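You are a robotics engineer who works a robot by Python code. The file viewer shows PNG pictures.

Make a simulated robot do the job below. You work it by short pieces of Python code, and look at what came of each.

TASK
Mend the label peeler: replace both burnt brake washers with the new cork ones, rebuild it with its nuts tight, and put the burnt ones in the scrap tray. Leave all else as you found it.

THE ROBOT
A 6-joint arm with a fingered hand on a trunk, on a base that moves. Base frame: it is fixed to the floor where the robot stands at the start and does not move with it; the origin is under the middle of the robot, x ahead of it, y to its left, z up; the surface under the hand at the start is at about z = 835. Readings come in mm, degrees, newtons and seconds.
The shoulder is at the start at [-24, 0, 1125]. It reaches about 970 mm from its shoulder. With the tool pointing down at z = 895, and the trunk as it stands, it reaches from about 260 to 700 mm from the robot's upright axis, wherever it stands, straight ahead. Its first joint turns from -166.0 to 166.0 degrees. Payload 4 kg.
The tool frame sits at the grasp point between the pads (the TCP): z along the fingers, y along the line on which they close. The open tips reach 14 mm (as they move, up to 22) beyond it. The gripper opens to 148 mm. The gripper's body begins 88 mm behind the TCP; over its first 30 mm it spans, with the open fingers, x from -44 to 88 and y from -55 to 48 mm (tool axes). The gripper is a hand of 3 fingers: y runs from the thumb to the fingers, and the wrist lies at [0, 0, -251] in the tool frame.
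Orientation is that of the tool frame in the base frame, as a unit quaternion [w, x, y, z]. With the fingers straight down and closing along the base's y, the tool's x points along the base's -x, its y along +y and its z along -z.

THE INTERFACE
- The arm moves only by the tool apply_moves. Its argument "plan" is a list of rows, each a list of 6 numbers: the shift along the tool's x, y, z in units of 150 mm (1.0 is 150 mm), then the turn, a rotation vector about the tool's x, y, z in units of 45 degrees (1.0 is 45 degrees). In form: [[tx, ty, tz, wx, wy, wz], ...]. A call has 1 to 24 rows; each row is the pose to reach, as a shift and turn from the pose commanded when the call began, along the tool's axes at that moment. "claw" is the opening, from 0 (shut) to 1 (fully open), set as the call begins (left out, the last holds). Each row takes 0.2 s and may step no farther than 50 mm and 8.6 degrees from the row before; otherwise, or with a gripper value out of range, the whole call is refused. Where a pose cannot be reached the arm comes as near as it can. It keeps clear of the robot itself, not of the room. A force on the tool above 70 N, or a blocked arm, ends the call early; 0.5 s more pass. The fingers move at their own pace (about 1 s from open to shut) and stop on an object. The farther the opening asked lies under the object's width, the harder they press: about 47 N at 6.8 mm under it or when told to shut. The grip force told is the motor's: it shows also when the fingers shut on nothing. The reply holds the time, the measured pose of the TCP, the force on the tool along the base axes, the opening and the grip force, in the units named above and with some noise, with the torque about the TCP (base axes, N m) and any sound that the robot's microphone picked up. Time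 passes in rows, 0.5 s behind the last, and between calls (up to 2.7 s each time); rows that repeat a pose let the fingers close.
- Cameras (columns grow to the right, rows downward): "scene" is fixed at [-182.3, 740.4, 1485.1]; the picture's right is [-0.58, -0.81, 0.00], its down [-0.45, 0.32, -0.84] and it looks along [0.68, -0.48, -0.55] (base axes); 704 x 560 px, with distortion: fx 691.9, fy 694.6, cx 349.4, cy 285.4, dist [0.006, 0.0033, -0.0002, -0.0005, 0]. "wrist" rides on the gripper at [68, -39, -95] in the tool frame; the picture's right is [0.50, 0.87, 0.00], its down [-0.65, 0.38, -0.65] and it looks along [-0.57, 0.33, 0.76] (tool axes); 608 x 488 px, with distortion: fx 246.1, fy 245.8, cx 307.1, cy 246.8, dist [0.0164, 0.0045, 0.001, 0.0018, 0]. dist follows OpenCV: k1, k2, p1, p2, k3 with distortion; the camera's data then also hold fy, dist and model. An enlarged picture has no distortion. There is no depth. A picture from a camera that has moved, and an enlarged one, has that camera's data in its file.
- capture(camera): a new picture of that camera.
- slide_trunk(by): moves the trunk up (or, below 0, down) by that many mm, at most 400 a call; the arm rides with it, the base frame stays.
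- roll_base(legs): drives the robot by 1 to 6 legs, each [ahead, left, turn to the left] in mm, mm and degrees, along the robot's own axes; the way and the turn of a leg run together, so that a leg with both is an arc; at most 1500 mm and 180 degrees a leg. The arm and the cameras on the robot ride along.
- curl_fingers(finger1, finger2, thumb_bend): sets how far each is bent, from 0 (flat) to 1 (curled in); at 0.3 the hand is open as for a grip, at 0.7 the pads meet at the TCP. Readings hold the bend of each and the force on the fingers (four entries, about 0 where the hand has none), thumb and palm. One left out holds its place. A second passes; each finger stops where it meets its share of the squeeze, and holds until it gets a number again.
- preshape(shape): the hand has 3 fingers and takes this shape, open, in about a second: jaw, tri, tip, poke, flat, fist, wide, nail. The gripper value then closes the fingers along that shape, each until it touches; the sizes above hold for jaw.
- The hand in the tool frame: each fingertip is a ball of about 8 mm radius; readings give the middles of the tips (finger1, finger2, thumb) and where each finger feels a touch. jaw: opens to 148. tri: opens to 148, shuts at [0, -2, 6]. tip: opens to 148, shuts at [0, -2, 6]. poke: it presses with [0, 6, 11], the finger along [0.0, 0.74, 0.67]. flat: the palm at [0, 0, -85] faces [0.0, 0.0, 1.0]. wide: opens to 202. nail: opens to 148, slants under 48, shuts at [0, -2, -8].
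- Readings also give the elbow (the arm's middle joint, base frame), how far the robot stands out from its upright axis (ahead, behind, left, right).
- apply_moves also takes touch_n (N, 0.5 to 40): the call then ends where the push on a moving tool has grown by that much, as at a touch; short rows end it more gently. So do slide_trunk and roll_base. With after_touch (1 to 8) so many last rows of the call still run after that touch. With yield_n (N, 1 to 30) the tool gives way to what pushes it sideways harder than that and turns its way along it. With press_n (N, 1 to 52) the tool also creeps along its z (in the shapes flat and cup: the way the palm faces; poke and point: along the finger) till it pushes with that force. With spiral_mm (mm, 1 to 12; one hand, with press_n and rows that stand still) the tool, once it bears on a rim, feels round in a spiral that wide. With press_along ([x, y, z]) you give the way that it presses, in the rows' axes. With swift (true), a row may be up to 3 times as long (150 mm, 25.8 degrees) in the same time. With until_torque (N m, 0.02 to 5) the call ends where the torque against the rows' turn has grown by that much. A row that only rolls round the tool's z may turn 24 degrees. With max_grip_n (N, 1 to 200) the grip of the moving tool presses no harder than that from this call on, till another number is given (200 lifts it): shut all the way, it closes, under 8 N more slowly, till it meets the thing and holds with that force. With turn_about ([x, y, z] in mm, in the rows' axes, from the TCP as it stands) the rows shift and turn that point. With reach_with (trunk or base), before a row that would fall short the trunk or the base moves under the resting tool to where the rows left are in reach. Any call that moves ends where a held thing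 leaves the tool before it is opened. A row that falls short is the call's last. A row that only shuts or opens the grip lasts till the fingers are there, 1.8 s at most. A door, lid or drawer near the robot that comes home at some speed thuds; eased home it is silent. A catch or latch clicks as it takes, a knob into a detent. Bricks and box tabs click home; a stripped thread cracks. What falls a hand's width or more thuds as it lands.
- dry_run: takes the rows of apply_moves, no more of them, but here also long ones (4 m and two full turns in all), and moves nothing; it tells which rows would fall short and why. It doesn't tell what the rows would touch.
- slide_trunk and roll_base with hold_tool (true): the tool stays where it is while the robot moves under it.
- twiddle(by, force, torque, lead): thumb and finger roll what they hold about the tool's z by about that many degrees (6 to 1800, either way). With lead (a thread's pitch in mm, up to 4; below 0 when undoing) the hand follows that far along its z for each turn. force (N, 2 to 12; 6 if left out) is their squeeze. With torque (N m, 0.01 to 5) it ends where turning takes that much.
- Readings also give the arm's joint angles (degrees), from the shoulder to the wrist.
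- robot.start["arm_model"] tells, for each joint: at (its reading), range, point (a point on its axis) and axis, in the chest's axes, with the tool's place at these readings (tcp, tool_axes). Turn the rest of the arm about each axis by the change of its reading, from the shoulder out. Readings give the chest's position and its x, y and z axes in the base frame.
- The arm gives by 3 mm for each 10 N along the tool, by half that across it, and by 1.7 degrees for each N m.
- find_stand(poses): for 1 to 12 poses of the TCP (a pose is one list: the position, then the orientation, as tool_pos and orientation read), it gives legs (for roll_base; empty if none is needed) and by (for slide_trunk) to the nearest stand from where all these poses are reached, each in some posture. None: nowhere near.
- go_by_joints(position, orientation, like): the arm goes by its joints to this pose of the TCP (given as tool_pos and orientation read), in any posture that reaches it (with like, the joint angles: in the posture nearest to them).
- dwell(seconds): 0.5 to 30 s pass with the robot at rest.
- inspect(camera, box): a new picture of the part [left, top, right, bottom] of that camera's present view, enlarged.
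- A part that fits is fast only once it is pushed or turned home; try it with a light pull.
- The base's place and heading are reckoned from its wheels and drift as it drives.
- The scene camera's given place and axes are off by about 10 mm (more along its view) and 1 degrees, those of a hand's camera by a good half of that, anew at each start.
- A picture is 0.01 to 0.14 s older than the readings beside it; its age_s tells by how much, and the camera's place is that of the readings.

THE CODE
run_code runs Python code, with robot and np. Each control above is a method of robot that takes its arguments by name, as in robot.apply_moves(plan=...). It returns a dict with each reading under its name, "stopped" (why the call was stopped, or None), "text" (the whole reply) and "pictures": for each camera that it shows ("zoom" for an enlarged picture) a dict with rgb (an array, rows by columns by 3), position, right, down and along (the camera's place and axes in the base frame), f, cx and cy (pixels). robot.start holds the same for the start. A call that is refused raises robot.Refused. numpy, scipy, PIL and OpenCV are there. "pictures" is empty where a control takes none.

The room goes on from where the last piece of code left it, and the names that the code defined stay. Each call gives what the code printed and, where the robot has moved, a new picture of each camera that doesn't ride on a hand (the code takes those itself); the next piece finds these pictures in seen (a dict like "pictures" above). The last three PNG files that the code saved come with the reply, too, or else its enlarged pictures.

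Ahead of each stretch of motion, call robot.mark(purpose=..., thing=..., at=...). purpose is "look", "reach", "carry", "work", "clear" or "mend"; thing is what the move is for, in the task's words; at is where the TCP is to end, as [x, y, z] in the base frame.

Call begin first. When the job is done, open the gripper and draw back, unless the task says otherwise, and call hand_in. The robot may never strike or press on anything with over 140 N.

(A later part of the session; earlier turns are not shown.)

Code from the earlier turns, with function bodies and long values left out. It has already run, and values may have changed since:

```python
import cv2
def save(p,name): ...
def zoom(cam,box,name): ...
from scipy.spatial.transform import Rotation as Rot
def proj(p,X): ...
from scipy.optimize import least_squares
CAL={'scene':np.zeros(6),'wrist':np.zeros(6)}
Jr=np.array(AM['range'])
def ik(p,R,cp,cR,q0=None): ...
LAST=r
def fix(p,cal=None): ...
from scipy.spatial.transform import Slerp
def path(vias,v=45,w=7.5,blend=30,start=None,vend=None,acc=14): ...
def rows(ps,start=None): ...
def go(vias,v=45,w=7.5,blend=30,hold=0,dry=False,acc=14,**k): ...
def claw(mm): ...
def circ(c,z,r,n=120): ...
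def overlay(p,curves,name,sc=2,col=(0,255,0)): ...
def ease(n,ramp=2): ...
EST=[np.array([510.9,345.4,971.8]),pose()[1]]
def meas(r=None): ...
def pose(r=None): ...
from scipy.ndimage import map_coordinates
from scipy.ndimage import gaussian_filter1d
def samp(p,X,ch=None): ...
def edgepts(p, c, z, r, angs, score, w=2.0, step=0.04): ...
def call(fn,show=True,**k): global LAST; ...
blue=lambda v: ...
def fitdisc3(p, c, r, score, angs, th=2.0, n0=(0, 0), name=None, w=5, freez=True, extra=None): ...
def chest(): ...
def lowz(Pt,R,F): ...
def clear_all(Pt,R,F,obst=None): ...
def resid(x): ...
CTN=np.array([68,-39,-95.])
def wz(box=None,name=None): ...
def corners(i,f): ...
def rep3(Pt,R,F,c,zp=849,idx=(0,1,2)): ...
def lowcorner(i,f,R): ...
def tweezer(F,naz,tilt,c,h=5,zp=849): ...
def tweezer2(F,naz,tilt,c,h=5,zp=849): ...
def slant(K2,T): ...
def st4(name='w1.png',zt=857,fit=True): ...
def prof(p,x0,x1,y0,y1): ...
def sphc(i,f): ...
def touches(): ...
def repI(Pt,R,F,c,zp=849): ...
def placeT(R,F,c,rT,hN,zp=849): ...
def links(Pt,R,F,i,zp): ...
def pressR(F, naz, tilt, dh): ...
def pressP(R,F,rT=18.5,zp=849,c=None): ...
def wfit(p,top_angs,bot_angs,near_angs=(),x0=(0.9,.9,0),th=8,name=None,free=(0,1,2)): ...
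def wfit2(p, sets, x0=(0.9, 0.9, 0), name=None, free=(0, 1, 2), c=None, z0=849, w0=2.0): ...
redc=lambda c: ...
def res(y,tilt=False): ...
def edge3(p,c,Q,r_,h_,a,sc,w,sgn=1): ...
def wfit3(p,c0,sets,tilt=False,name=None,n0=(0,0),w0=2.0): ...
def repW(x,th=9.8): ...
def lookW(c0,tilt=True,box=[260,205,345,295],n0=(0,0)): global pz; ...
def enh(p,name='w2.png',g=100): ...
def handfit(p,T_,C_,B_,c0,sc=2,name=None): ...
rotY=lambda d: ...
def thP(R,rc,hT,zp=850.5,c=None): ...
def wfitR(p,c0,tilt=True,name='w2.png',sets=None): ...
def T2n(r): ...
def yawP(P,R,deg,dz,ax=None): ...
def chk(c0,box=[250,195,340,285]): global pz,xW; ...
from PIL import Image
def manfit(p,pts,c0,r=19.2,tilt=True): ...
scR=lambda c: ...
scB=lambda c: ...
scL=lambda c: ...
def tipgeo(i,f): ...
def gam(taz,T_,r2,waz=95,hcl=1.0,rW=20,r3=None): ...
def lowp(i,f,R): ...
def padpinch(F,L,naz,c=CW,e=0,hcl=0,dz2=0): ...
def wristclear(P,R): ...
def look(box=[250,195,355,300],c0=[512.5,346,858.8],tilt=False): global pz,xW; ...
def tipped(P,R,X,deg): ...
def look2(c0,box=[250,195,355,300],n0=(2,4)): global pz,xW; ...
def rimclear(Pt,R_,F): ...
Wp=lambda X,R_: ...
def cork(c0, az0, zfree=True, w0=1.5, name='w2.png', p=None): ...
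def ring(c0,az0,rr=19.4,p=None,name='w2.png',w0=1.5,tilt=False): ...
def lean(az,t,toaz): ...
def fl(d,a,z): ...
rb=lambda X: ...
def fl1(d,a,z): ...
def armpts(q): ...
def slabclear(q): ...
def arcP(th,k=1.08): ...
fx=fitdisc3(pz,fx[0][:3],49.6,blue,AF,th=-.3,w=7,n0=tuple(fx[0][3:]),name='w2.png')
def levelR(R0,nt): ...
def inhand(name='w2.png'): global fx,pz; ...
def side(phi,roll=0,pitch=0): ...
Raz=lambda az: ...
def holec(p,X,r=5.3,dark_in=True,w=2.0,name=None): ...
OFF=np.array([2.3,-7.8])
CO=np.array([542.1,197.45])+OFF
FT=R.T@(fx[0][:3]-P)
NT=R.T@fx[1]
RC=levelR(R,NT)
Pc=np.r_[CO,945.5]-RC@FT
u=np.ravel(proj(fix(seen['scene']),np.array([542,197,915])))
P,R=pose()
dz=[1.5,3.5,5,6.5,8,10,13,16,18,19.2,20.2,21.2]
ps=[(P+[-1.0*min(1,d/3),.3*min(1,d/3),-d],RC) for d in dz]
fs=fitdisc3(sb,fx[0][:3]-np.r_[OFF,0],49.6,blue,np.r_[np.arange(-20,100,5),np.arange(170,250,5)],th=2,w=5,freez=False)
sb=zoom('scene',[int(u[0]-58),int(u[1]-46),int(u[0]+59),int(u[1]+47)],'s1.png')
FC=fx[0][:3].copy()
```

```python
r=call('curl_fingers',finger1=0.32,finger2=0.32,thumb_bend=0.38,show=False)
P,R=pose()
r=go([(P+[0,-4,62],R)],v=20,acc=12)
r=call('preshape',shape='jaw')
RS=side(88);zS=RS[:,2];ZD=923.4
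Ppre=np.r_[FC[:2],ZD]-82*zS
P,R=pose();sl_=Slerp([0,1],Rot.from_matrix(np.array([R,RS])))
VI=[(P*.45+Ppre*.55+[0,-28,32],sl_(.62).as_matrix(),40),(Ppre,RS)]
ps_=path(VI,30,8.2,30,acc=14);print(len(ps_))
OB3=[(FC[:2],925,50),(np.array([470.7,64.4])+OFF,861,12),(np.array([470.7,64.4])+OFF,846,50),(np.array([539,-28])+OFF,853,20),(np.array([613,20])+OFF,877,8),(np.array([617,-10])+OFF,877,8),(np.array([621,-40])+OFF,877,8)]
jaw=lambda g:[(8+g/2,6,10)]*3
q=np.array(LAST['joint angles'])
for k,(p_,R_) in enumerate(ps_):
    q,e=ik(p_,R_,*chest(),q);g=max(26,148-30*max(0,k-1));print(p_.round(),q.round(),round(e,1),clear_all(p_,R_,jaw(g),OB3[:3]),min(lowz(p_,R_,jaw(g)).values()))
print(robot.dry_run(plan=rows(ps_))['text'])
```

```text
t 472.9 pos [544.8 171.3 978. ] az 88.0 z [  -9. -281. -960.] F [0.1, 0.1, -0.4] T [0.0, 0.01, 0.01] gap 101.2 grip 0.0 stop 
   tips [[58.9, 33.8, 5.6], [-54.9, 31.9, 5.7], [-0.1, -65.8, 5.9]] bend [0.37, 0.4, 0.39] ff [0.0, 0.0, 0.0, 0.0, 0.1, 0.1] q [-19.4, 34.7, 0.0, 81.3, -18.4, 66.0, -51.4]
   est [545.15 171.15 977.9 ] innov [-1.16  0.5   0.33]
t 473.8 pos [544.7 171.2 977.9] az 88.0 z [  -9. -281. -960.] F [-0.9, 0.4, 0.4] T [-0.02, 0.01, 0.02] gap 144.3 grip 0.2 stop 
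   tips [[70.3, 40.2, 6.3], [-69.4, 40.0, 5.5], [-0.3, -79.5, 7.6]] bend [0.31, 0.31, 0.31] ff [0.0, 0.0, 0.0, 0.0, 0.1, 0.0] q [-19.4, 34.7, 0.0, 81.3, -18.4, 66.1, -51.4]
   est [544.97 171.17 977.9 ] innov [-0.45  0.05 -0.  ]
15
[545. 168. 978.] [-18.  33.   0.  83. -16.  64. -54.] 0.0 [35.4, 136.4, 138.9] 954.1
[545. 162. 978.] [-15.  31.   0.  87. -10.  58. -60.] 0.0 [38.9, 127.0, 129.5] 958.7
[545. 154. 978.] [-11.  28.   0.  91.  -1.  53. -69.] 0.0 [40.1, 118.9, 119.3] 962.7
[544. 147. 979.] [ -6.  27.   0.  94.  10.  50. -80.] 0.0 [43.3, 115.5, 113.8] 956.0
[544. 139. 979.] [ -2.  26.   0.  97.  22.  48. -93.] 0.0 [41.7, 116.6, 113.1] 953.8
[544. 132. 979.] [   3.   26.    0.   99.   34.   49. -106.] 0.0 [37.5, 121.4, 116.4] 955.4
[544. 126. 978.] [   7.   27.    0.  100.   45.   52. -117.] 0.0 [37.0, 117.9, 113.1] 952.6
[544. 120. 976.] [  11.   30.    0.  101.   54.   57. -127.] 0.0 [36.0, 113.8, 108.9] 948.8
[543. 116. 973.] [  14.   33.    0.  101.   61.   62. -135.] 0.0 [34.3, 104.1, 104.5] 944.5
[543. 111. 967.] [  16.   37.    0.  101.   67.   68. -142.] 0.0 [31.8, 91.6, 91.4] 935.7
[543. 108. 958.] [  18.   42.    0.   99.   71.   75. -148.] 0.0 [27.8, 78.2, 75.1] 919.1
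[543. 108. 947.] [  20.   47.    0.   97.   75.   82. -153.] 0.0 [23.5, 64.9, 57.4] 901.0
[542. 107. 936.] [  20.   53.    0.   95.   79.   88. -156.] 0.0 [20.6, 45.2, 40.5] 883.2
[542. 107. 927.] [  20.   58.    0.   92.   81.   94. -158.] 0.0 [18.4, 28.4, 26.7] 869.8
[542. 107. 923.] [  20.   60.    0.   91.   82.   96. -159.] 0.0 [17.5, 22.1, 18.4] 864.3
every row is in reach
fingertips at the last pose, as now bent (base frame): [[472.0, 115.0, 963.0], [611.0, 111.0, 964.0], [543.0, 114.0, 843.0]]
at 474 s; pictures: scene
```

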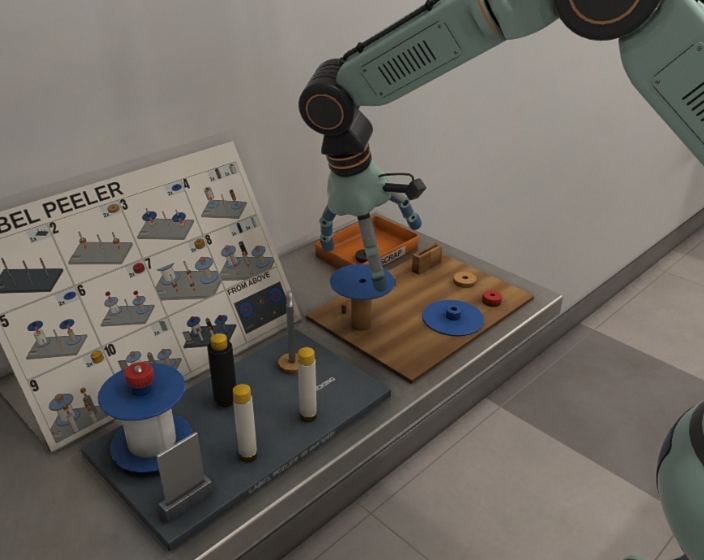

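```python
robot.mark(purpose='reach',thing='lower flange of the backing reel',at=[float(v) for v in np.r_[FC[:2],ZD]-38*zS])
r=go(VI,v=30,w=8.2,acc=14,claw=claw(24),max_grip_n=14,hold=2)
pw=wz(None,'w0.png')
sb=zoom('scene',[int(u[0]-40),int(u[1]-60),int(u[0]+110),int(u[1]+59)],'s1.png')
```

```text
t 477.4 pos [541.8 106.9 923.1] az 152.5 z [  31. 1000.   -1.] F [-0.5, 0.3, 0.0] T [-0.01, -0.03, 0.01] gap 22.9 grip 0.1 stop 
   tips [[17.6, 9.7, 6.9], [-16.5, 10.3, 6.4], [0.5, -19.4, 6.9]] bend [0.64, 0.64, 0.64] ff [0.1, 0.0, 0.1, 0.0, 0.0, 0.0] q [20.3, 60.4, 0.0, 90.4, 81.6, 96.1, -158.9]
   >> mean force: [0.25, 0.25, -0.1]
   est [542.03 107.09 923.28] innov [-0.39 -0.32 -0.3 ]
at 477 s; pictures: scene, w0.png, s1.png
```

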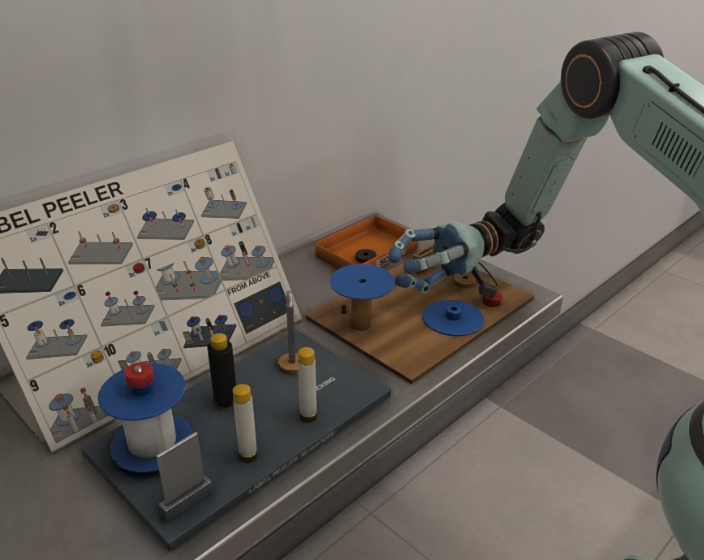

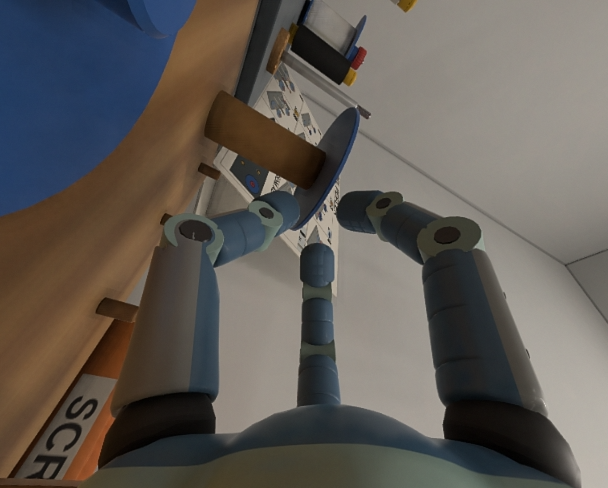

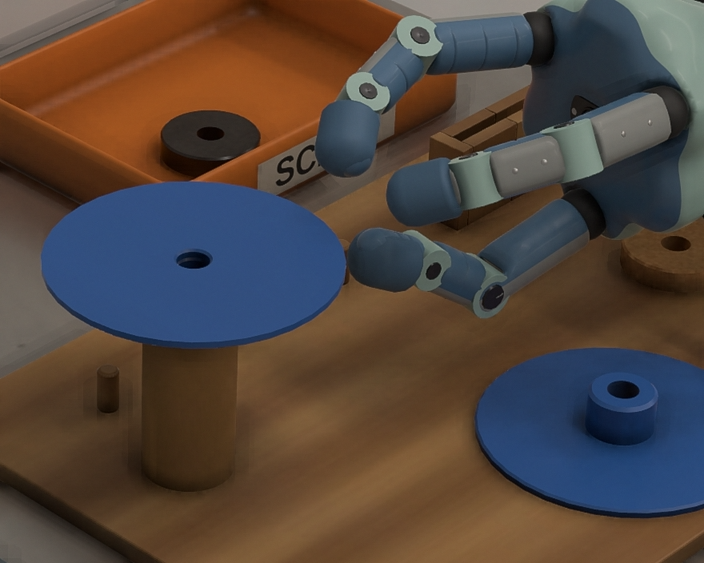

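```python
import linecache
s=robot.capture(camera='scene')['pictures']['scene'];save(s,'s.png')
w=wz(None,'w.png')
print(LAST['text'])
print(FC,ZD,EST, CTN)
import inspect
```

```text
clock: 477.4
tool_pos: [541.8, 106.9, 923.1]
orientation: [0.012, 0.01, 0.708, 0.707]
contact_force: [-0.5, 0.3, 0.0]
mean force: [0.25, 0.25, -0.1]
torque: [-0.01, -0.03, 0.01]
finger_gap: 22.9
finger_force: 0.1
shape: jaw
bend: [0.64, 0.64, 0.64]
finger forces: [0.1, 0.0, 0.1, 0.0, 0.0, 0.0]
fingertips: [[17.6, 9.7, 6.9], [-16.5, 10.3, 6.4], [0.5, -19.4, 6.9]]
joint angles: [20.3, 60.4, 0.0, 90.4, 81.6, 96.1, -158.9]
elbow: [377.8, -95.5, 1227.9]
joints allow a turn about the tool's z of: [330.0, -10.0]
trunk travel left (down, up): [-273.0, 44.0]
robot x, y, heading: [46.8, -23.9, 8.2]
stands out: [560.0, 279.0, 331.0, 260.0]
chest position: [-6.9, -30.0, 1126.3]
chest axes: [[0.9807, 0.142, -0.1342], [-0.1433, 0.9897, 0.0], [0.1328, 0.0192, 0.991]]
[545.05 189.17 924.94] 923.4 [array([542.03, 107.09, 923.28]), array([[-1.  , -0.  ,  0.03],
       [ 0.03,  0.  ,  1.  ],
       [-0.  ,  1.  , -0.  ]])] [ 68. -39. -95.]
at 477 s; pictures: s.png, w.png
```

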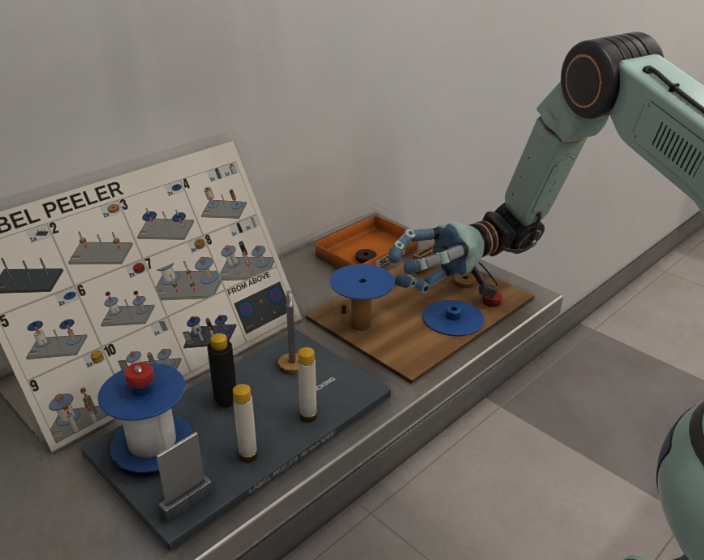

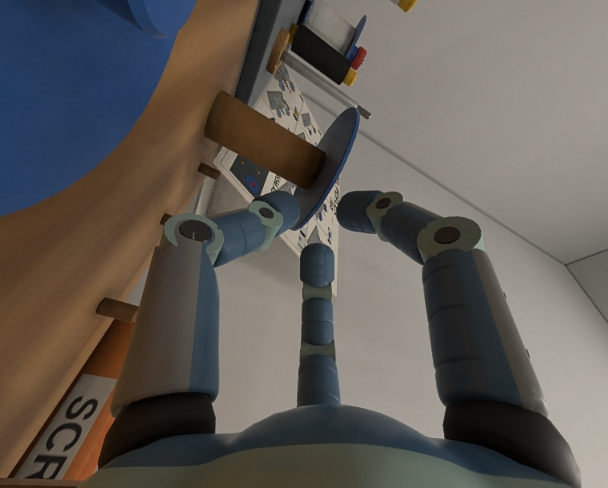

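```python
pz=wz([240,90,400,260],'w.png')
f=fix(pz)
print(f['position'])
overlay(pz,[circ(FC,ZD+1.5,49.6),circ(FC,ZD-1.5,49.6),circ(FC,ZD-1.5,16),np.array([EST[0]])],'o.png',sc=1)
P,R=pose()
print([P+R@np.array(t) for t in LAST['fingertips']])
```

```text
[471.09   9.88 880.26]
[array([524.66, 114.58, 932.95]), array([558.72, 112.95, 933.6 ]), array([541.79, 113.99, 903.87])]
at 477 s; pictures: w.png, o.png
```

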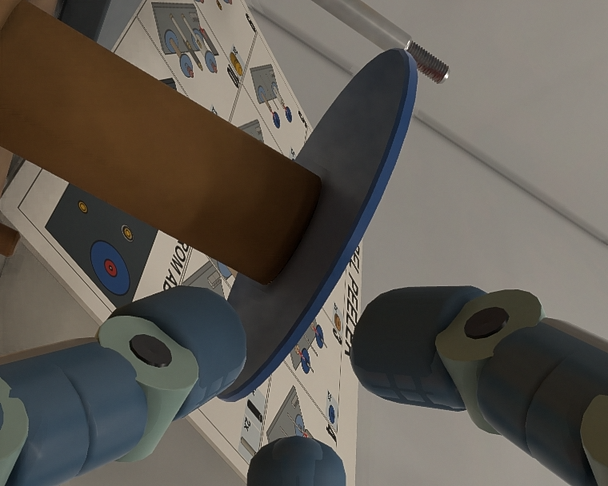

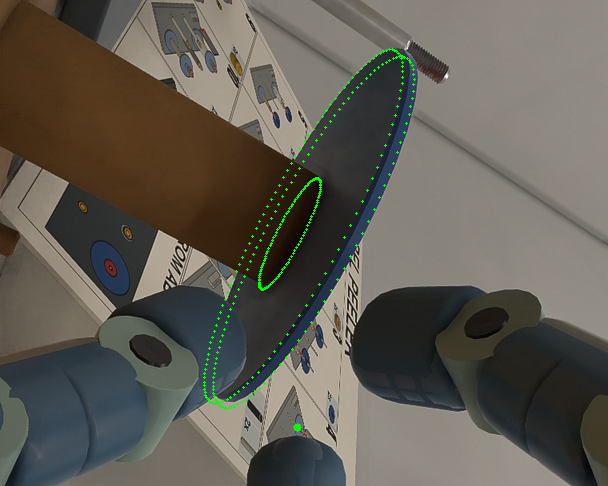

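```python
zS=RS[:,2]
PF=np.r_[FC[:2]-38*zS[:2],926.6]
print(PF,clear_all(PF,RS,jaw(23),OB3))
robot.mark(purpose='mend',thing='lower flange of the backing reel',at=[float(x) for x in PF])
P,R=pose()
r=go([(P+zS*12+[0,0,4.2],RS,8),(PF,RS)],v=14,acc=6,hold=1)
pz=wz([200,90,420,300],None)
overlay(pz,[circ(FC,ZD+1.5,49.6),circ(FC,ZD-1.5,49.6),circ(FC,ZD-1.5,16),np.array([EST[0]])],'o.png',sc=1)
z=zoom('scene',[300,220,480,360],'z.png')
```

```text
[543.72 151.2  926.6 ] [-8.5, 6.6, 21.6, 42.7, 36.9, 51.4, 74.2]
t 478.7 pos [543.  152.3 927.1] az 115.6 z [ 34. 999.  -6.] F [0.6, -0.1, 0.5] T [-0.01, 0.04, 0.03] gap 22.9 grip 0.1 stop 
   tips [[17.6, 9.7, 6.9], [-16.5, 10.3, 6.4], [0.5, -19.4, 6.9]] bend [0.64, 0.64, 0.64] ff [0.0, 0.0, 0.1, 0.1, 0.1, 0.0] q [15.7, 59.3, 0.0, 92.4, 85.6, 93.7, -159.4]
   est [543.22 151.97 926.95] innov [-0.72  1.1   0.5 ]
at 479 s; pictures: scene, o.png, z.png
```

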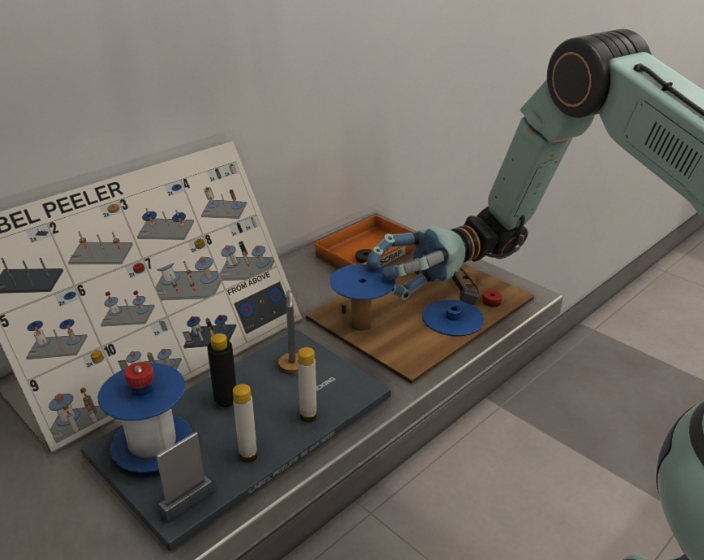

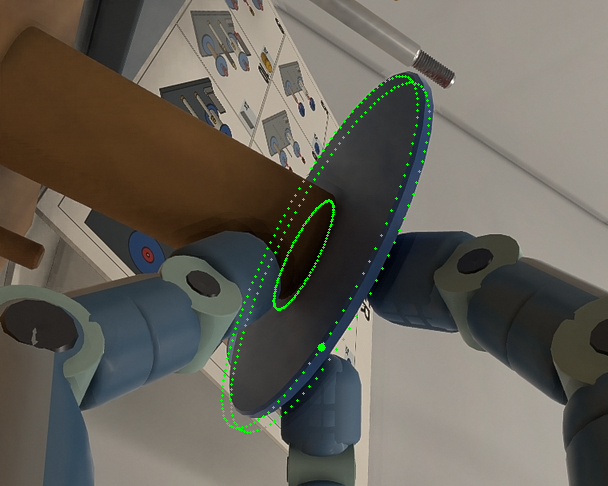

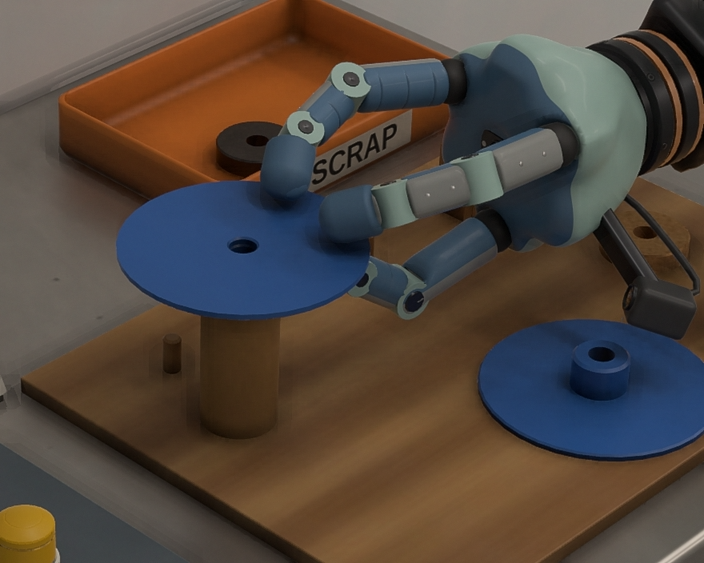

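```python
def toolcam(p):
    # camera in the tool frame, independent of the pose noise
    q=dict(p);q['position']=CTN.copy()
    q['right']=np.array([0.5,0.866,0]);return q
print(pz['raw'],pz['position'],pz['right'],pz['down'],pz['along'])
P,R=pose();Rm=meas()[1]
print(R.T@np.array(pz['right']),R.T@np.array(pz['along']))
print(Rm.T@np.array(pz['right']),Rm.T@np.array(pz['along']))
print(CAL)
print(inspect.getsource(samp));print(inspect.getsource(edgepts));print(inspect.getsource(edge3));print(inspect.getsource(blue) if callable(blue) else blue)
```

```text
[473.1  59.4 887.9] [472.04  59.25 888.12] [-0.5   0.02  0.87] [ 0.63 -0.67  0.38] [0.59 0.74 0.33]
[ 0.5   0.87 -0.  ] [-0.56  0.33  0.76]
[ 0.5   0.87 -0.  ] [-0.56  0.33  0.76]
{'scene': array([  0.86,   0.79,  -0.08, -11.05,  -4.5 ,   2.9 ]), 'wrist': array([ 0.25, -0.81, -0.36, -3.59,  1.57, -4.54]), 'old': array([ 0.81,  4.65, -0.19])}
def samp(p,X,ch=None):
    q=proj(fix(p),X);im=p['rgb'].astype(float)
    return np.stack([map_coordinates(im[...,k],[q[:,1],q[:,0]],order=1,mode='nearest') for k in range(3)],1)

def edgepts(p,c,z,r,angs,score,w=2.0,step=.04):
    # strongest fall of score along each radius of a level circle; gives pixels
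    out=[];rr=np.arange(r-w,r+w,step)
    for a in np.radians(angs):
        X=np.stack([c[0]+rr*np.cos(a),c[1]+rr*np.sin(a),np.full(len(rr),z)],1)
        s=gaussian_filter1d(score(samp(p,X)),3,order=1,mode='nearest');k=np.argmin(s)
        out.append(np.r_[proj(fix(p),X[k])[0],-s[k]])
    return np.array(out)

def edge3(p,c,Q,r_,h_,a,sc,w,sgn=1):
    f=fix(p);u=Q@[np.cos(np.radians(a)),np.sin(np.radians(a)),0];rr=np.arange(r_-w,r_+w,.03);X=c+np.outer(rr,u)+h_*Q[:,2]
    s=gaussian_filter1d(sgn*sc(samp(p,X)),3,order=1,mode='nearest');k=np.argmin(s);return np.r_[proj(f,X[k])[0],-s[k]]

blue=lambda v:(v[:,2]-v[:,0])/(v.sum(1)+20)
at 479 s; pictures: none, as the robot has not moved
```

```python
def rimfit(p,c,n0,angs,sc,r=49.6,th=3.0,free=(0,1,2,3,4),ws=(6,3,1.5),name='o.png',prior=(.02,.02,.02,.05,.05)):
    # c: centre of mid plane; silhouette of a disc of thickness th
    f=fix(p);o=f['position'];x0=np.r_[np.array(c,float),n0];x=x0.copy();H,W_=p['rgb'].shape[:2];fr=list(free)
    fQ=lambda x:Rot.from_rotvec(np.radians([x[3],x[4],0])).as_matrix()
    def sil(x,a):
        Q=fQ(x);u=Q@[np.cos(a),np.sin(a),0];s=np.sign((o-x[:3])@Q[:,2]);near=(o-x[:3]-r*u)@u>0
        return x[:3]+r*u+(-s if near else s)*(th/2-.2)*Q[:,2]
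    for w in ws:
        E=[];N=[];A=[]
        for a in np.radians(angs):
            q=proj(f,np.array([sil(x,a-.01),sil(x,a),sil(x,a+.01)]));t=q[2]-q[0];t/=np.linalg.norm(t);nn=np.array([t[1],-t[0]])
            if nn@(q[1]-proj(f,x[:3])[0])<0: nn=-nn
            ppm=p['f']/np.linalg.norm(sil(x,a)-o);s_=np.arange(-w*ppm,w*ppm,.25);U=q[1]+np.outer(s_,nn)
            if not(4<q[1][0]<W_-4 and 4<q[1][1]<H-4): continue
            v=np.stack([map_coordinates(p['rgb'][...,k].astype(float),[U[:,1],U[:,0]],order=1,mode='nearest') for k in range(3)],1)
            g=gaussian_filter1d(sc(v),3,order=1,mode='nearest');k=np.argmin(g);E.append(U[k]);N.append(nn/ppm);A.append(a)
        E=np.array(E);N=np.array(N)
        def res(y):
            z=x.copy();z[fr]=y;return np.r_[((proj(f,np.array([sil(z,a) for a in A]))-E)*N).sum(1),((z-x0)*prior)[fr]]
        s=least_squares(res,x[fr],loss='cauchy',f_scale=.2);x[fr]=s.x
    if name:
        Q=fQ(x);cc=circ([0,0],0,r)@Q.T+x[:3];overlay(p,[cc+th/2*Q[:,2],cc-th/2*Q[:,2],x[None,:3]],name,sc=1)
        im=np.array(Image.open(name))
        for u,v in E: cv2.circle(im,(int(round(u)),int(round(v))),1,(255,0,0),-1)
        Image.fromarray(im).save(name)
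    return x,fQ(x)[:,2],round(float(np.median(abs(s.fun))),2),len(E)
dk=lambda v:-v[:,0]/255.
pz=wz([200,90,420,300],None)
for a in range(0,360,20): print(a,proj(fix(pz),[FC[0]+49.6*np.cos(np.radians(a)),FC[1]+49.6*np.sin(np.radians(a)),ZD])[0])
```

```text
0 [228.81 371.53]
20 [238.58 332.27]
40 [253.83 289.32]
60 [273.46 244.75]
80 [296.71 200.29]
100 [322.86 157.88]
120 [350.88 120.32]
140 [378.94  91.97]
160 [403.75  79.19]
180 [420.09  89.83]
200 [421.47 130.1 ]
220 [403.28 198.42]
240 [367.32 280.89]
260 [322.86 355.99]
280 [281.45 406.85]
300 [250.67 428.52]
320 [232.64 425.19]
340 [226.12 404.04]
at 479 s; pictures: 967_zoom.png
```

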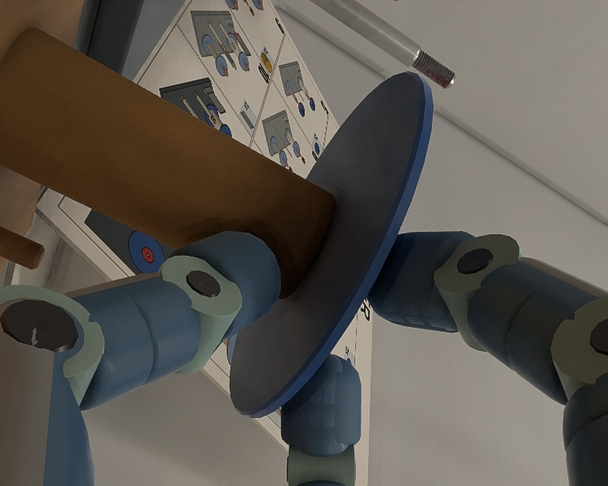

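```python
x,n,m,k=rimfit(pz,np.r_[FC[:2]+[-3,0],ZD],(0,0),np.r_[np.arange(112,218,4),np.arange(250,258,3),np.arange(296,350,5)],dk,ws=(7,3,1.5))
P,R=pose();print(x,n,m,k,'tool',R.T@(x[:3]-P),R.T@n)
zs=robot.inspect(camera='scene',box=[320,245,410,335])['pictures']['zoom']
print(holec(zs,np.r_[FC[:2]-OFF[:2],925],5.3), FC[:2]-OFF[:2])
```

```text
[544.41 194.28 924.81  -0.29   0.14] [0. 0. 1.] 0.06 41 tool [ 0.27 -2.03 42.34] [-0.  1.  0.]
(array([541.01, 197.56, 925.  ]), np.float64(5.29)) [542.75 196.97]
at 479 s; pictures: o.png
```

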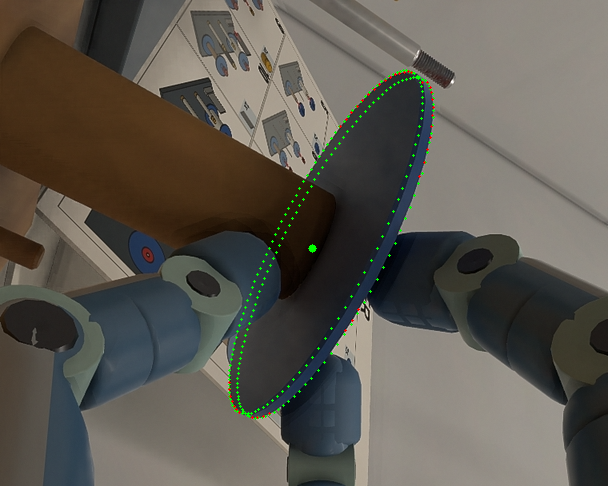

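```python
robot.mark(purpose='mend',thing='lower flange of the backing reel',at=[float(x) for x in EST[0]+[0,1.5,0.6]])
P,R=pose()
r=call('apply_moves',plan=rows([(P+zS*1.5+[0,0,.6],RS)]*5),claw=0,max_grip_n=14)
touches()
pz=wz([200,90,420,300],None)
P,R=pose()
x,n,m,k=rimfit(pz,x[:3],(0,0),np.r_[np.arange(112,218,4),np.arange(250,258,3),np.arange(296,350,5)],dk,ws=(5,3,1.5))
print(x,n,m,k,'tool',R.T@(x[:3]-P),R.T@n)
z=zoom('scene',[300,220,480,360],'z.png')
```

```text
t 480.2 pos [544.  152.8 927.5] az 103.0 z [ 35. 999.  -6.] F [0.2, -0.3, -0.6] T [-0.02, -0.01, -0.01] gap 1.5 grip 14.1 stop 
   tips [[5.6, 5.5, 5.6], [-6.5, 4.2, 5.0], [0.2, -10.0, 5.8]] bend [0.71, 0.7, 0.69] ff [13.2, 0.0, 0.0, 0.0, 13.3, 0.0] q [15.5, 59.2, 0.0, 92.5, 85.7, 93.6, -159.4]
   >> mean force: [-0.07, 0.14, 0.18]
   >> touch: [[2.3, 2.3, 4.3], -, [0.1, -4.0, 6.2]]
   est [543.56 153.2  927.53] innov [ 0.73 -0.67 -0.05]
  touch 0 from tip (world) [ 3.25 -1.42 -3.19] at [541.41 157.59 929.82]
  touch 2 from tip (world) [0.11 0.41 6.  ] at [543.68 159.39 923.51]
  tips (world) [array([550.23, 157.98, 931.72]), array([543.57, 158.98, 917.51])]
[544.8  192.13 925.08  -0.15   0.4 ] [0.01 0.   1.  ] 0.07 41 tool [ 0.13 -2.34 38.96] [-0.01  1.   -0.  ]
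at 480 s; pictures: scene, o.png, z.png
```

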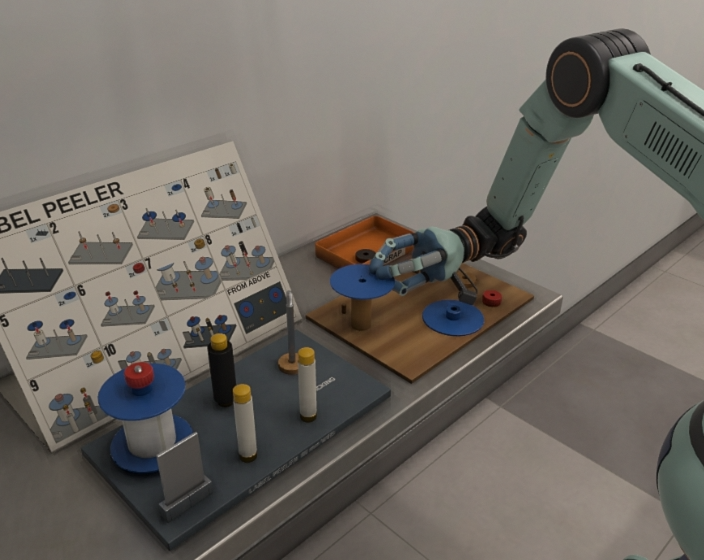

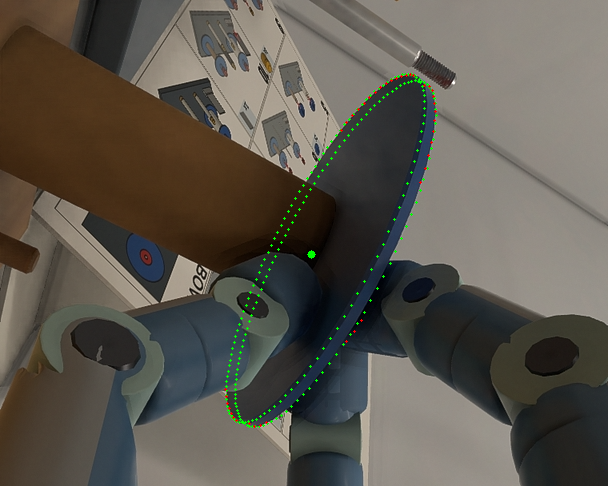

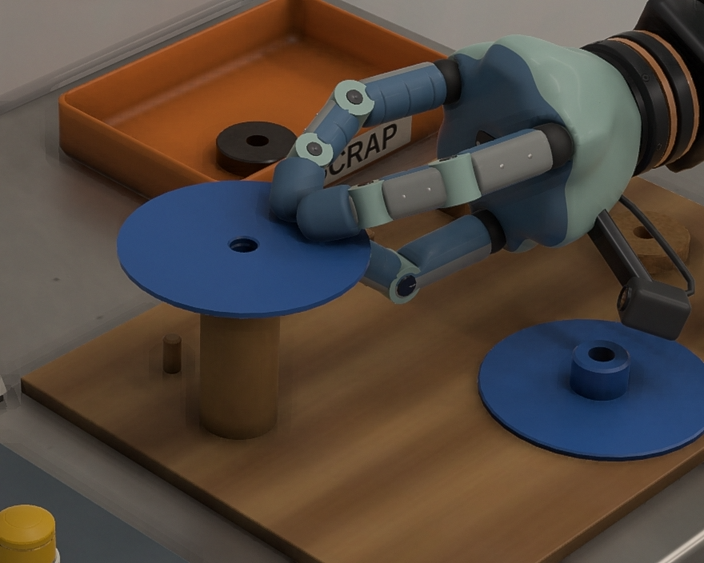

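```python
P,R=pose()
robot.mark(purpose='carry',thing='lower flange of the backing reel',at=[float(x) for x in P+[0,0,22]])
ps=[(P,R)]*2+[(P+[0,0,h],R) for h in (1.5,4,7.5,11,15,19,22)]
r=call('apply_moves',plan=rows(ps),claw=0,max_grip_n=20)
touches()
pz=wz([200,90,420,300],None)
P,R=pose()
x,n,m,k=rimfit(pz,P+R@[0.13,-2.34,38.96],(0,0),np.r_[np.arange(112,218,4),np.arange(296,350,5)],dk,ws=(5,3,1.5))
print(x,n,m,k,'tool',R.T@(x[:3]-P),R.T@n)
z=zoom('scene',[300,210,480,350],'z.png')
```

```text
t 482.4 pos [544.2 153.2 949. ] az 103.0 z [ 35. 999.  -6.] F [0.5, 0.1, 0.1] T [-0.02, -0.01, 0.0] gap 1.3 grip 20.7 stop 
   tips [[4.8, 4.0, 4.8], [-6.5, 4.2, 5.0], [0.2, -10.0, 5.8]] bend [0.71, 0.71, 0.7] ff [21.0, 0.0, 0.0, 0.1, 20.6, 0.0] q [15.6, 56.2, 0.0, 94.1, 85.7, 93.8, -158.0]
   >> touch: [[1.8, 2.0, 5.2], -, [0.7, -4.6, 6.2]]
   est [543.82 153.2  949.32] innov [ 0.64 -0.   -0.53]
  touch 0 from tip (world) [ 3.01  0.29 -2.  ] at [542.2  158.47 951.29]
  touch 2 from tip (world) [-0.49  0.44  5.4 ] at [543.34 159.4  944.69]
  tips (world) [array([550.48, 157.99, 953.5 ]), array([543.83, 158.96, 939.29])]
[545.31 191.38 947.94   0.75   0.53] [ 0.01 -0.01  1.  ] 0.07 38 tool [-0.15 -1.21 38.21] [-0.01  1.   -0.02]
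at 482 s; pictures: scene, o.png, z.png
```

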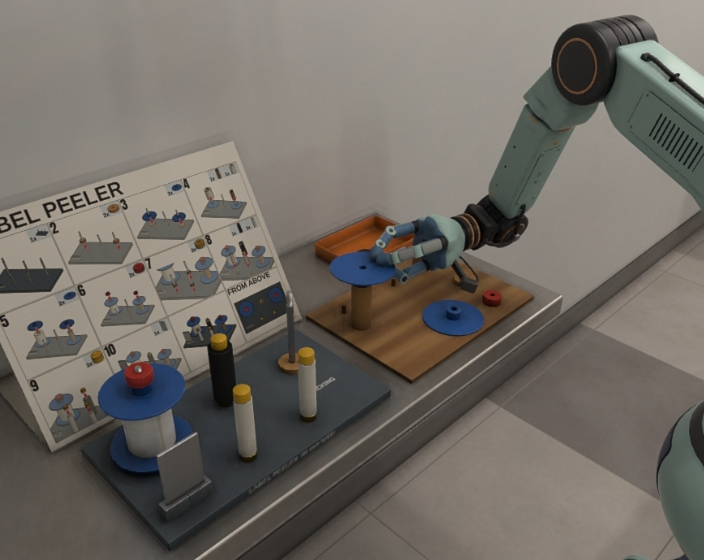

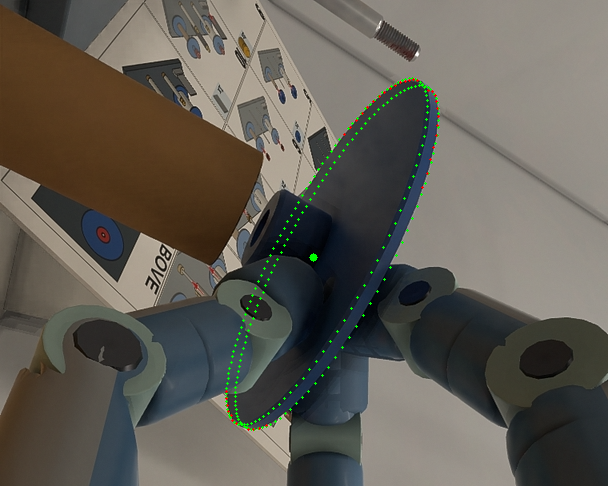

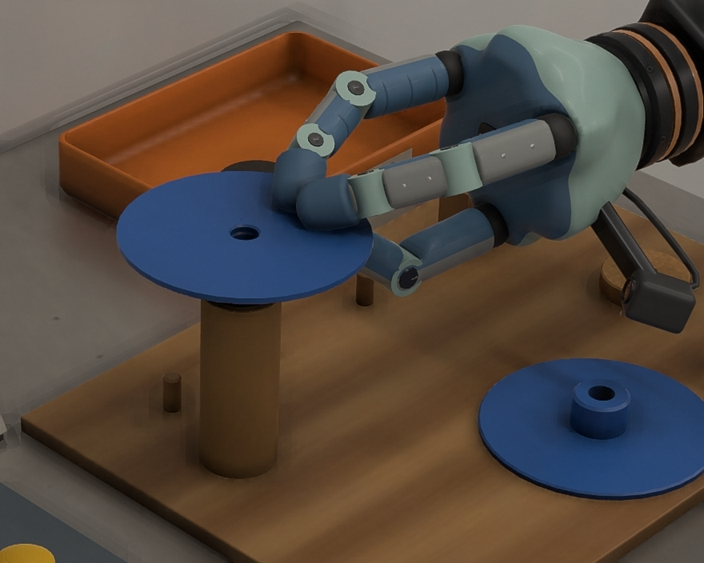

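```python
FTS=R.T@(x[:3]-P);NTS=R.T@n
SB=np.array([513.3,337.4])
R1=side(55,180)
P1=np.r_[SB,997]-R1@FTS
def turnpath(P0,R0,P1,phi1,N=24):
    s=ease(N,2.0) if True else None
    phi0=np.degrees(np.arctan2(R0[1,2],R0[0,2]));E0_=side(phi0).T@R0
    out=[]
    for i,u in enumerate(s):
        Rk=side(phi0+(phi1-phi0)*u,180*u)@Rot.from_rotvec(Rot.from_matrix(E0_).as_rotvec()*(1-u)).as_matrix()
        t=(i+1)/N
        h=3*t*t-2*t**3;h=h**1.3
        zz=np.interp(t,[0,.04,.1,.2,.3,.45,.65,.85,1],[P0[2],P0[2]+5,P0[2]+22,P0[2]+50,1012,1020,1018,1006,P1[2]])
        out.append((np.r_[P0[:2]+(P1[:2]-P0[:2])*h,zz],Rk))
    return out
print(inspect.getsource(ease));print(Jr)
ps=turnpath(P,R,P1,55)
q=np.array(LAST['joint angles']);pp,Rp=P,R
OB4=[(SB,976.3,5),((545,190),922.5,16),((409,371),956,12),((500,446),956,15)]
for p_,R_ in ps:
    q,e=ik(p_,R_,*chest(),q)
    cc=circ([0,0],0,49.6,72);D=np.vstack([p_+(FTS+np.c_[cc[:,0]*k,0*cc[:,0],cc[:,1]*k])@R_.T for k in (1,.6,.25)])
    cl=[round(float(np.hypot(np.maximum(np.hypot(*(D[:,:2]-c).T)-rr,0),np.maximum(D[:,2]-zt,0)).min())) for c,zt,rr in OB4]
    print(np.round(p_),round(np.degrees(Rot.from_matrix(Rp.T@R_).magnitude()),1),np.round(q),round(e,1),cl,clear_all(p_,R_,jaw(2),OB4));pp,Rp=p_,R_
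for z_ in (960,930,903):
    p_=np.r_[P1[:2],z_];q,e=ik(p_,R1,*chest(),q);print(z_,np.round(q),round(e,1),clear_all(p_,R1,jaw(2),OB4),lowz(p_,R1,jaw(2)),lowz(p_,R1,jaw(20)),slabclear(q))
```

```text
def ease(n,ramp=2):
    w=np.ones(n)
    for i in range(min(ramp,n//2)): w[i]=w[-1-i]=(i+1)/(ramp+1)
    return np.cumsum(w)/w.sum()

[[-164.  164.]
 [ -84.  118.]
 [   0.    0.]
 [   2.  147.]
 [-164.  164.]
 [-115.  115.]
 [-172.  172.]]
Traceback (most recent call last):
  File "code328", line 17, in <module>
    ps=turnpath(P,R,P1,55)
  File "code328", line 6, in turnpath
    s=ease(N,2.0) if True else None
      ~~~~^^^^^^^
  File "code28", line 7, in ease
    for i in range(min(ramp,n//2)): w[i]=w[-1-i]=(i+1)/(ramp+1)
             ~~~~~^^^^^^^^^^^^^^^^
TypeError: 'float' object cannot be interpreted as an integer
at 482 s; pictures: none, as the robot has not moved
```

```python
def turnpath(P0,R0,P1,phi1,N=24):
    s=ease(N,2)
    phi0=np.degrees(np.arctan2(R0[1,2],R0[0,2]));E0_=side(phi0).T@R0
    out=[]
    for i,u in enumerate(s):
        Rk=side(phi0+(phi1-phi0)*u,180*u)@Rot.from_rotvec(Rot.from_matrix(E0_).as_rotvec()*(1-u)).as_matrix()
        t=(i+1)/N
        h=3*t*t-2*t**3;h=h**1.3
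        zz=np.interp(t,[0,.04,.1,.2,.3,.45,.65,.85,1],[P0[2],P0[2]+5,P0[2]+20,P0[2]+45,1008,1018,1018,1006,P1[2]])
        out.append((np.r_[P0[:2]+(P1[:2]-P0[:2])*h,zz],Rk))
    return out
ps=turnpath(P,R,P1,55)
q=np.array(LAST['joint angles']);pp,Rp=P,R
OB4=[(SB,976.3,5),((545,190),922.5,16),((409,371),956,12),((500,446),956,15)]
for p_,R_ in ps:
    q,e=ik(p_,R_,*chest(),q)
    cc=circ([0,0],0,49.6,72);D=np.vstack([p_+(FTS+np.c_[cc[:,0]*k,0*cc[:,0],cc[:,1]*k])@R_.T for k in (1,.6,.25)])
    cl=[round(float(np.hypot(np.maximum(np.hypot(*(D[:,:2]-c).T)-rr,0),np.maximum(D[:,2]-zt,0)).min())) for c,zt,rr in OB4]
    print(np.round(p_),round(np.degrees(Rot.from_matrix(Rp.T@R_).magnitude()),1),np.round(q),round(e,1),cl,clear_all(p_,R_,jaw(2),OB4));pp,Rp=p_,R_
for z_ in (960,930,903):
    p_=np.r_[P1[:2],z_];q,e=ik(p_,R1,*chest(),q);print(z_,np.round(q),round(e,1),clear_all(p_,R1,jaw(2),OB4),lowz(p_,R1,jaw(2)),lowz(p_,R1,jaw(20)),slabclear(q))
print(robot.dry_run(plan=rows(ps))['text'])
```

```text
[544. 153. 955.] 2.8 [  16.   55.    0.   95.   86.   93. -155.] 0.0 [95, 30, 164, 194] [165.7, 19.0, 226.3, 265.1]
[544. 154. 965.] 5.5 [  16.   53.    0.   97.   87.   93. -150.] 0.0 [94, 40, 164, 193] [164.9, 28.0, 226.2, 264.7]
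[543. 156. 976.] 8.3 [  16.   51.    0.   99.   89.   93. -142.] 0.0 [93, 45, 166, 193] [163.3, 37.6, 225.9, 263.7]
[542. 158. 986.] 8.3 [  15.   49.    0.  102.   90.   92. -134.] 0.0 [92, 51, 168, 193] [161.1, 47.7, 224.3, 261.3]
[541. 162. 995.] 8.3 [  15.   48.    0.  104.   92.   91. -126.] 0.0 [91, 52, 171, 192] [157.3, 55.5, 221.0, 258.2]
[ 539.  167. 1001.] 8.3 [  14.   46.    0.  106.   94.   91. -119.] 0.0 [90, 49, 172, 189] [152.5, 60.0, 216.5, 253.7]
[ 537.  173. 1007.] 8.3 [  14.   45.    0.  108.   96.   90. -112.] 0.0 [88, 48, 173, 186] [147.0, 65.9, 211.2, 248.4]
[ 535.  180. 1010.] 8.3 [  13.   44.    0.  110.   98.   89. -104.] 0.0 [84, 47, 173, 181] [140.4, 70.0, 204.7, 241.9]
[ 532.  187. 1013.] 8.3 [ 12.  43.   0. 113. 100.  88. -97.] 0.0 [78, 46, 171, 175] [133.1, 64.3, 197.4, 234.5]
[ 529.  196. 1016.] 8.3 [ 11.  42.   0. 115. 103.  88. -90.] 0.0 [72, 48, 167, 168] [125.3, 59.6, 189.7, 226.5]
[ 526.  205. 1018.] 8.3 [  9.  41.   0. 117. 106.  87. -84.] 0.0 [64, 53, 160, 159] [117.0, 56.1, 181.5, 217.9]
[ 523.  215. 1018.] 8.3 [  8.  40.   0. 119. 109.  87. -77.] 0.0 [54, 59, 151, 149] [107.9, 52.4, 172.4, 208.3]
[ 519.  226. 1018.] 8.3 [  6.  40.   0. 120. 112.  86. -70.] 0.0 [43, 68, 139, 139] [98.7, 50.5, 163.3, 198.6]
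[ 515.  236. 1018.] 8.3 [  4.  39.   0. 122. 115.  86. -64.] 0.0 [31, 79, 127, 128] [89.1, 51.3, 154.3, 188.9]
[ 512.  246. 1018.] 8.3 [  2.  39.   0. 124. 119.  86. -57.] 0.0 [19, 91, 114, 117] [78.7, 55.9, 145.8, 179.1]
[ 508.  257. 1017.] 8.3 [  0.  39.   0. 125. 122.  85. -50.] 0.0 [9, 102, 102, 106] [68.5, 63.1, 137.4, 168.3]
[ 505.  266. 1014.] 8.3 [ -2.  39.   0. 126. 126.  86. -43.] 0.0 [7, 110, 90, 95] [58.4, 66.5, 127.2, 157.6]
[ 502.  276. 1012.] 8.3 [ -4.  39.   0. 127. 129.  86. -37.] 0.0 [13, 117, 80, 85] [49.4, 67.0, 117.0, 147.5]
[ 499.  284. 1010.] 8.3 [ -6.  39.   0. 128. 133.  86. -30.] 0.0 [20, 121, 72, 77] [41.7, 68.5, 103.3, 138.4]
[ 496.  291. 1007.] 8.3 [ -8.  39.   0. 129. 136.  87. -23.] 0.0 [24, 122, 67, 71] [35.5, 70.5, 90.9, 130.3]
[ 494.  298. 1004.] 8.3 [-10.  40.   0. 130. 140.  87. -15.] 0.0 [26, 121, 64, 66] [30.7, 72.7, 80.3, 123.6]
[ 493.  302. 1001.] 8.3 [-11.  40.   0. 130. 143.  88.  -8.] 0.0 [25, 118, 64, 64] [27.4, 74.7, 71.8, 118.3]
[492. 305. 999.] 5.5 [-12.  41.   0. 131. 145.  88.  -3.] 0.0 [24, 116, 64, 62] [25.0, 74.2, 66.4, 114.6]
[492. 306. 996.] 2.8 [-13.  41.   0. 131. 146.  88.  -1.] 0.0 [22, 113, 63, 61] [23.4, 72.9, 63.8, 112.8]
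960 [-12.  47.   0. 128. 145.  91.  -3.] 0.0 [18.7, 55.1, 60.8, 107.6] {'f1': 930.5, 'f2': 930.5, 'f3': 960.5, 'palm': 912.0, 'cam': 979.0} {'f1': 926.5, 'f2': 926.5, 'f3': 969.5, 'palm': 912.0, 'cam': 979.0} 125.0
930 [-12.  52.   0. 125. 145.  93.  -4.] 0.0 [18.7, 40.9, 60.8, 107.6] {'f1': 900.5, 'f2': 900.5, 'f3': 930.5, 'palm': 882.0, 'cam': 949.0} {'f1': 896.5, 'f2': 896.5, 'f3': 939.5, 'palm': 882.0, 'cam': 949.0} 95.0
903 [-12.  57.   0. 123. 145.  95.  -5.] 0.0 [18.7, 23.9, 60.8, 107.6] {'f1': 873.5, 'f2': 873.5, 'f3': 903.5, 'palm': 855.0, 'cam': 922.0} {'f1': 869.5, 'f2': 869.5, 'f3': 912.5, 'palm': 855.0, 'cam': 922.0} 68.0
would fall short: row 24 (row 24: joint 6 at its end (1 is at the shoulder); short by 3.0 mm and 168.0 degrees; another posture of the arm reaches the last pose; with reach_with the robot looks for a place from which the rows are in reach)
fingertips at the last pose, as now bent (base frame): [[499.0, 306.0, 993.0], [490.0, 313.0, 993.0], [495.0, 310.0, 1006.0]]
at 482 s; pictures: scene
```

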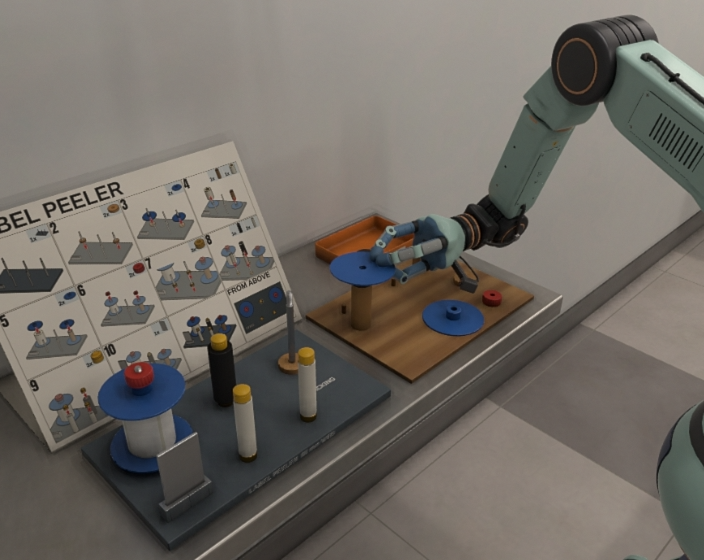

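```python
def rows(ps,start=None):
    p0,R0=start or pose();out=[];prev=np.zeros(3)
    for p,R_ in ps:
        v=Rot.from_matrix(R0.T@R_).as_rotvec();a=np.linalg.norm(v)
        if a>1e-6:
            v=min([v*(1+k*2*np.pi/a) for k in (0,-1,1)],key=lambda y:np.linalg.norm(y-prev))
        prev=v;out.append([float(x) for x in np.r_[R0.T@(p-p0)/150,np.degrees(v)/45]])
    return out
def turnpath(P0,R0,P1,phi1,N=24):
    s=ease(N,2)
    phi0=np.degrees(np.arctan2(R0[1,2],R0[0,2]));E0_=side(phi0).T@R0
    out=[]
    for i,u in enumerate(s):
        Rk=side(phi0+(phi1-phi0)*u,180*u)@Rot.from_rotvec(Rot.from_matrix(E0_).as_rotvec()*(1-u)).as_matrix()
        t=(i+1)/N
        h=3*t*t-2*t**3;h=h**1.8
        zz=np.interp(t,[0,.04,.1,.2,.3,.45,.68,.85,1],[P0[2],P0[2]+5,P0[2]+20,P0[2]+45,1010,1023,1024,1008,P1[2]])
        out.append((np.r_[P0[:2]+(P1[:2]-P0[:2])*h,zz],Rk))
    return out
ps=turnpath(P,R,P1,55)
cc=circ([0,0],0,49.6,72);cl=[]
for p_,R_ in ps:
    D=np.vstack([p_+(FTS+np.c_[cc[:,0]*k,0*cc[:,0],cc[:,1]*k])@R_.T for k in (1,.6,.25)])
    cl.append(min([round(float(np.hypot(np.maximum(np.hypot(*(D[:,:2]-c).T)-rr,0),np.maximum(D[:,2]-zt,0)).min())) for c,zt,rr in OB4]+clear_all(p_,R_,jaw(2),OB4)))
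print(cl)
t=robot.dry_run(plan=rows(ps))['text'];print(t)
if min(cl)>14 and 'fall short' not in t:
    robot.mark(purpose='carry',thing='lower flange of the backing reel',at=[float(v) for v in P1])
    r=call('apply_moves',plan=rows(ps))
    touches()
    w=wz(None,'w.png')
    z=zoom('scene',[230,220,400,390],'z.png')
```

```text
[19.1, 28.3, 38.2, 48.4, 53, 52, 51, 49, 49, 50, 53, 55, 56.3, 49, 37, 25, 16, 14, 20, 24, 27, 26, 24, 22]
every row is in reach
fingertips at the last pose, as now bent (base frame): [[499.0, 306.0, 993.0], [490.0, 313.0, 993.0], [495.0, 310.0, 1006.0]]
at 482 s; pictures: scene
```

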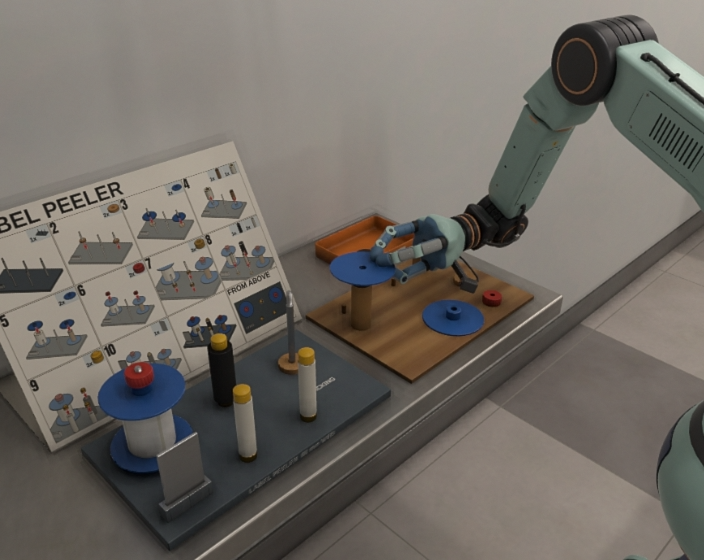

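```python
ps=[(p_+[0,0,np.interp((i+1)/24,[0,.3,.6,.78,1],[0,0,9,11,0])],R_) for i,(p_,R_) in enumerate(ps)]
robot.mark(purpose='carry',thing='lower flange of the backing reel',at=[float(v) for v in P1])
r=call('apply_moves',plan=rows(ps))
touches()
w=wz(None,'w.png')
z=zoom('scene',[230,220,400,390],'z.png')
```

```text
t 487.6 pos [491.2 304.  996.6] az 117.5 z [575. 818.   4.] F [-0.5, 0.2, -0.2] T [0.02, -0.01, -0.04] gap 1.2 grip 20.1 stop 
   tips [[4.8, 5.8, 4.3], [-6.5, 4.2, 5.0], [0.2, -10.0, 5.8]] bend [0.71, 0.71, 0.7] ff [0.0, 0.0, 0.0, 0.0, 19.4, 0.0] q [-12.5, 41.4, 0.0, 130.6, 145.7, 88.8, -0.7]
   >> touch: [-, -, [-1.3, -3.5, 5.2]]
   est [491.29 304.6  996.36] innov [-0.31 -2.02  0.81]
  touch 2 from tip (world) [-1.58  0.39 -6.5 ] at [493.22 309.6  999.87]
  tips (world) [array([488.83, 312.45, 992.19]), array([ 494.8 ,  309.2 , 1006.37])]
at 488 s; pictures: scene, w.png, z.png
```

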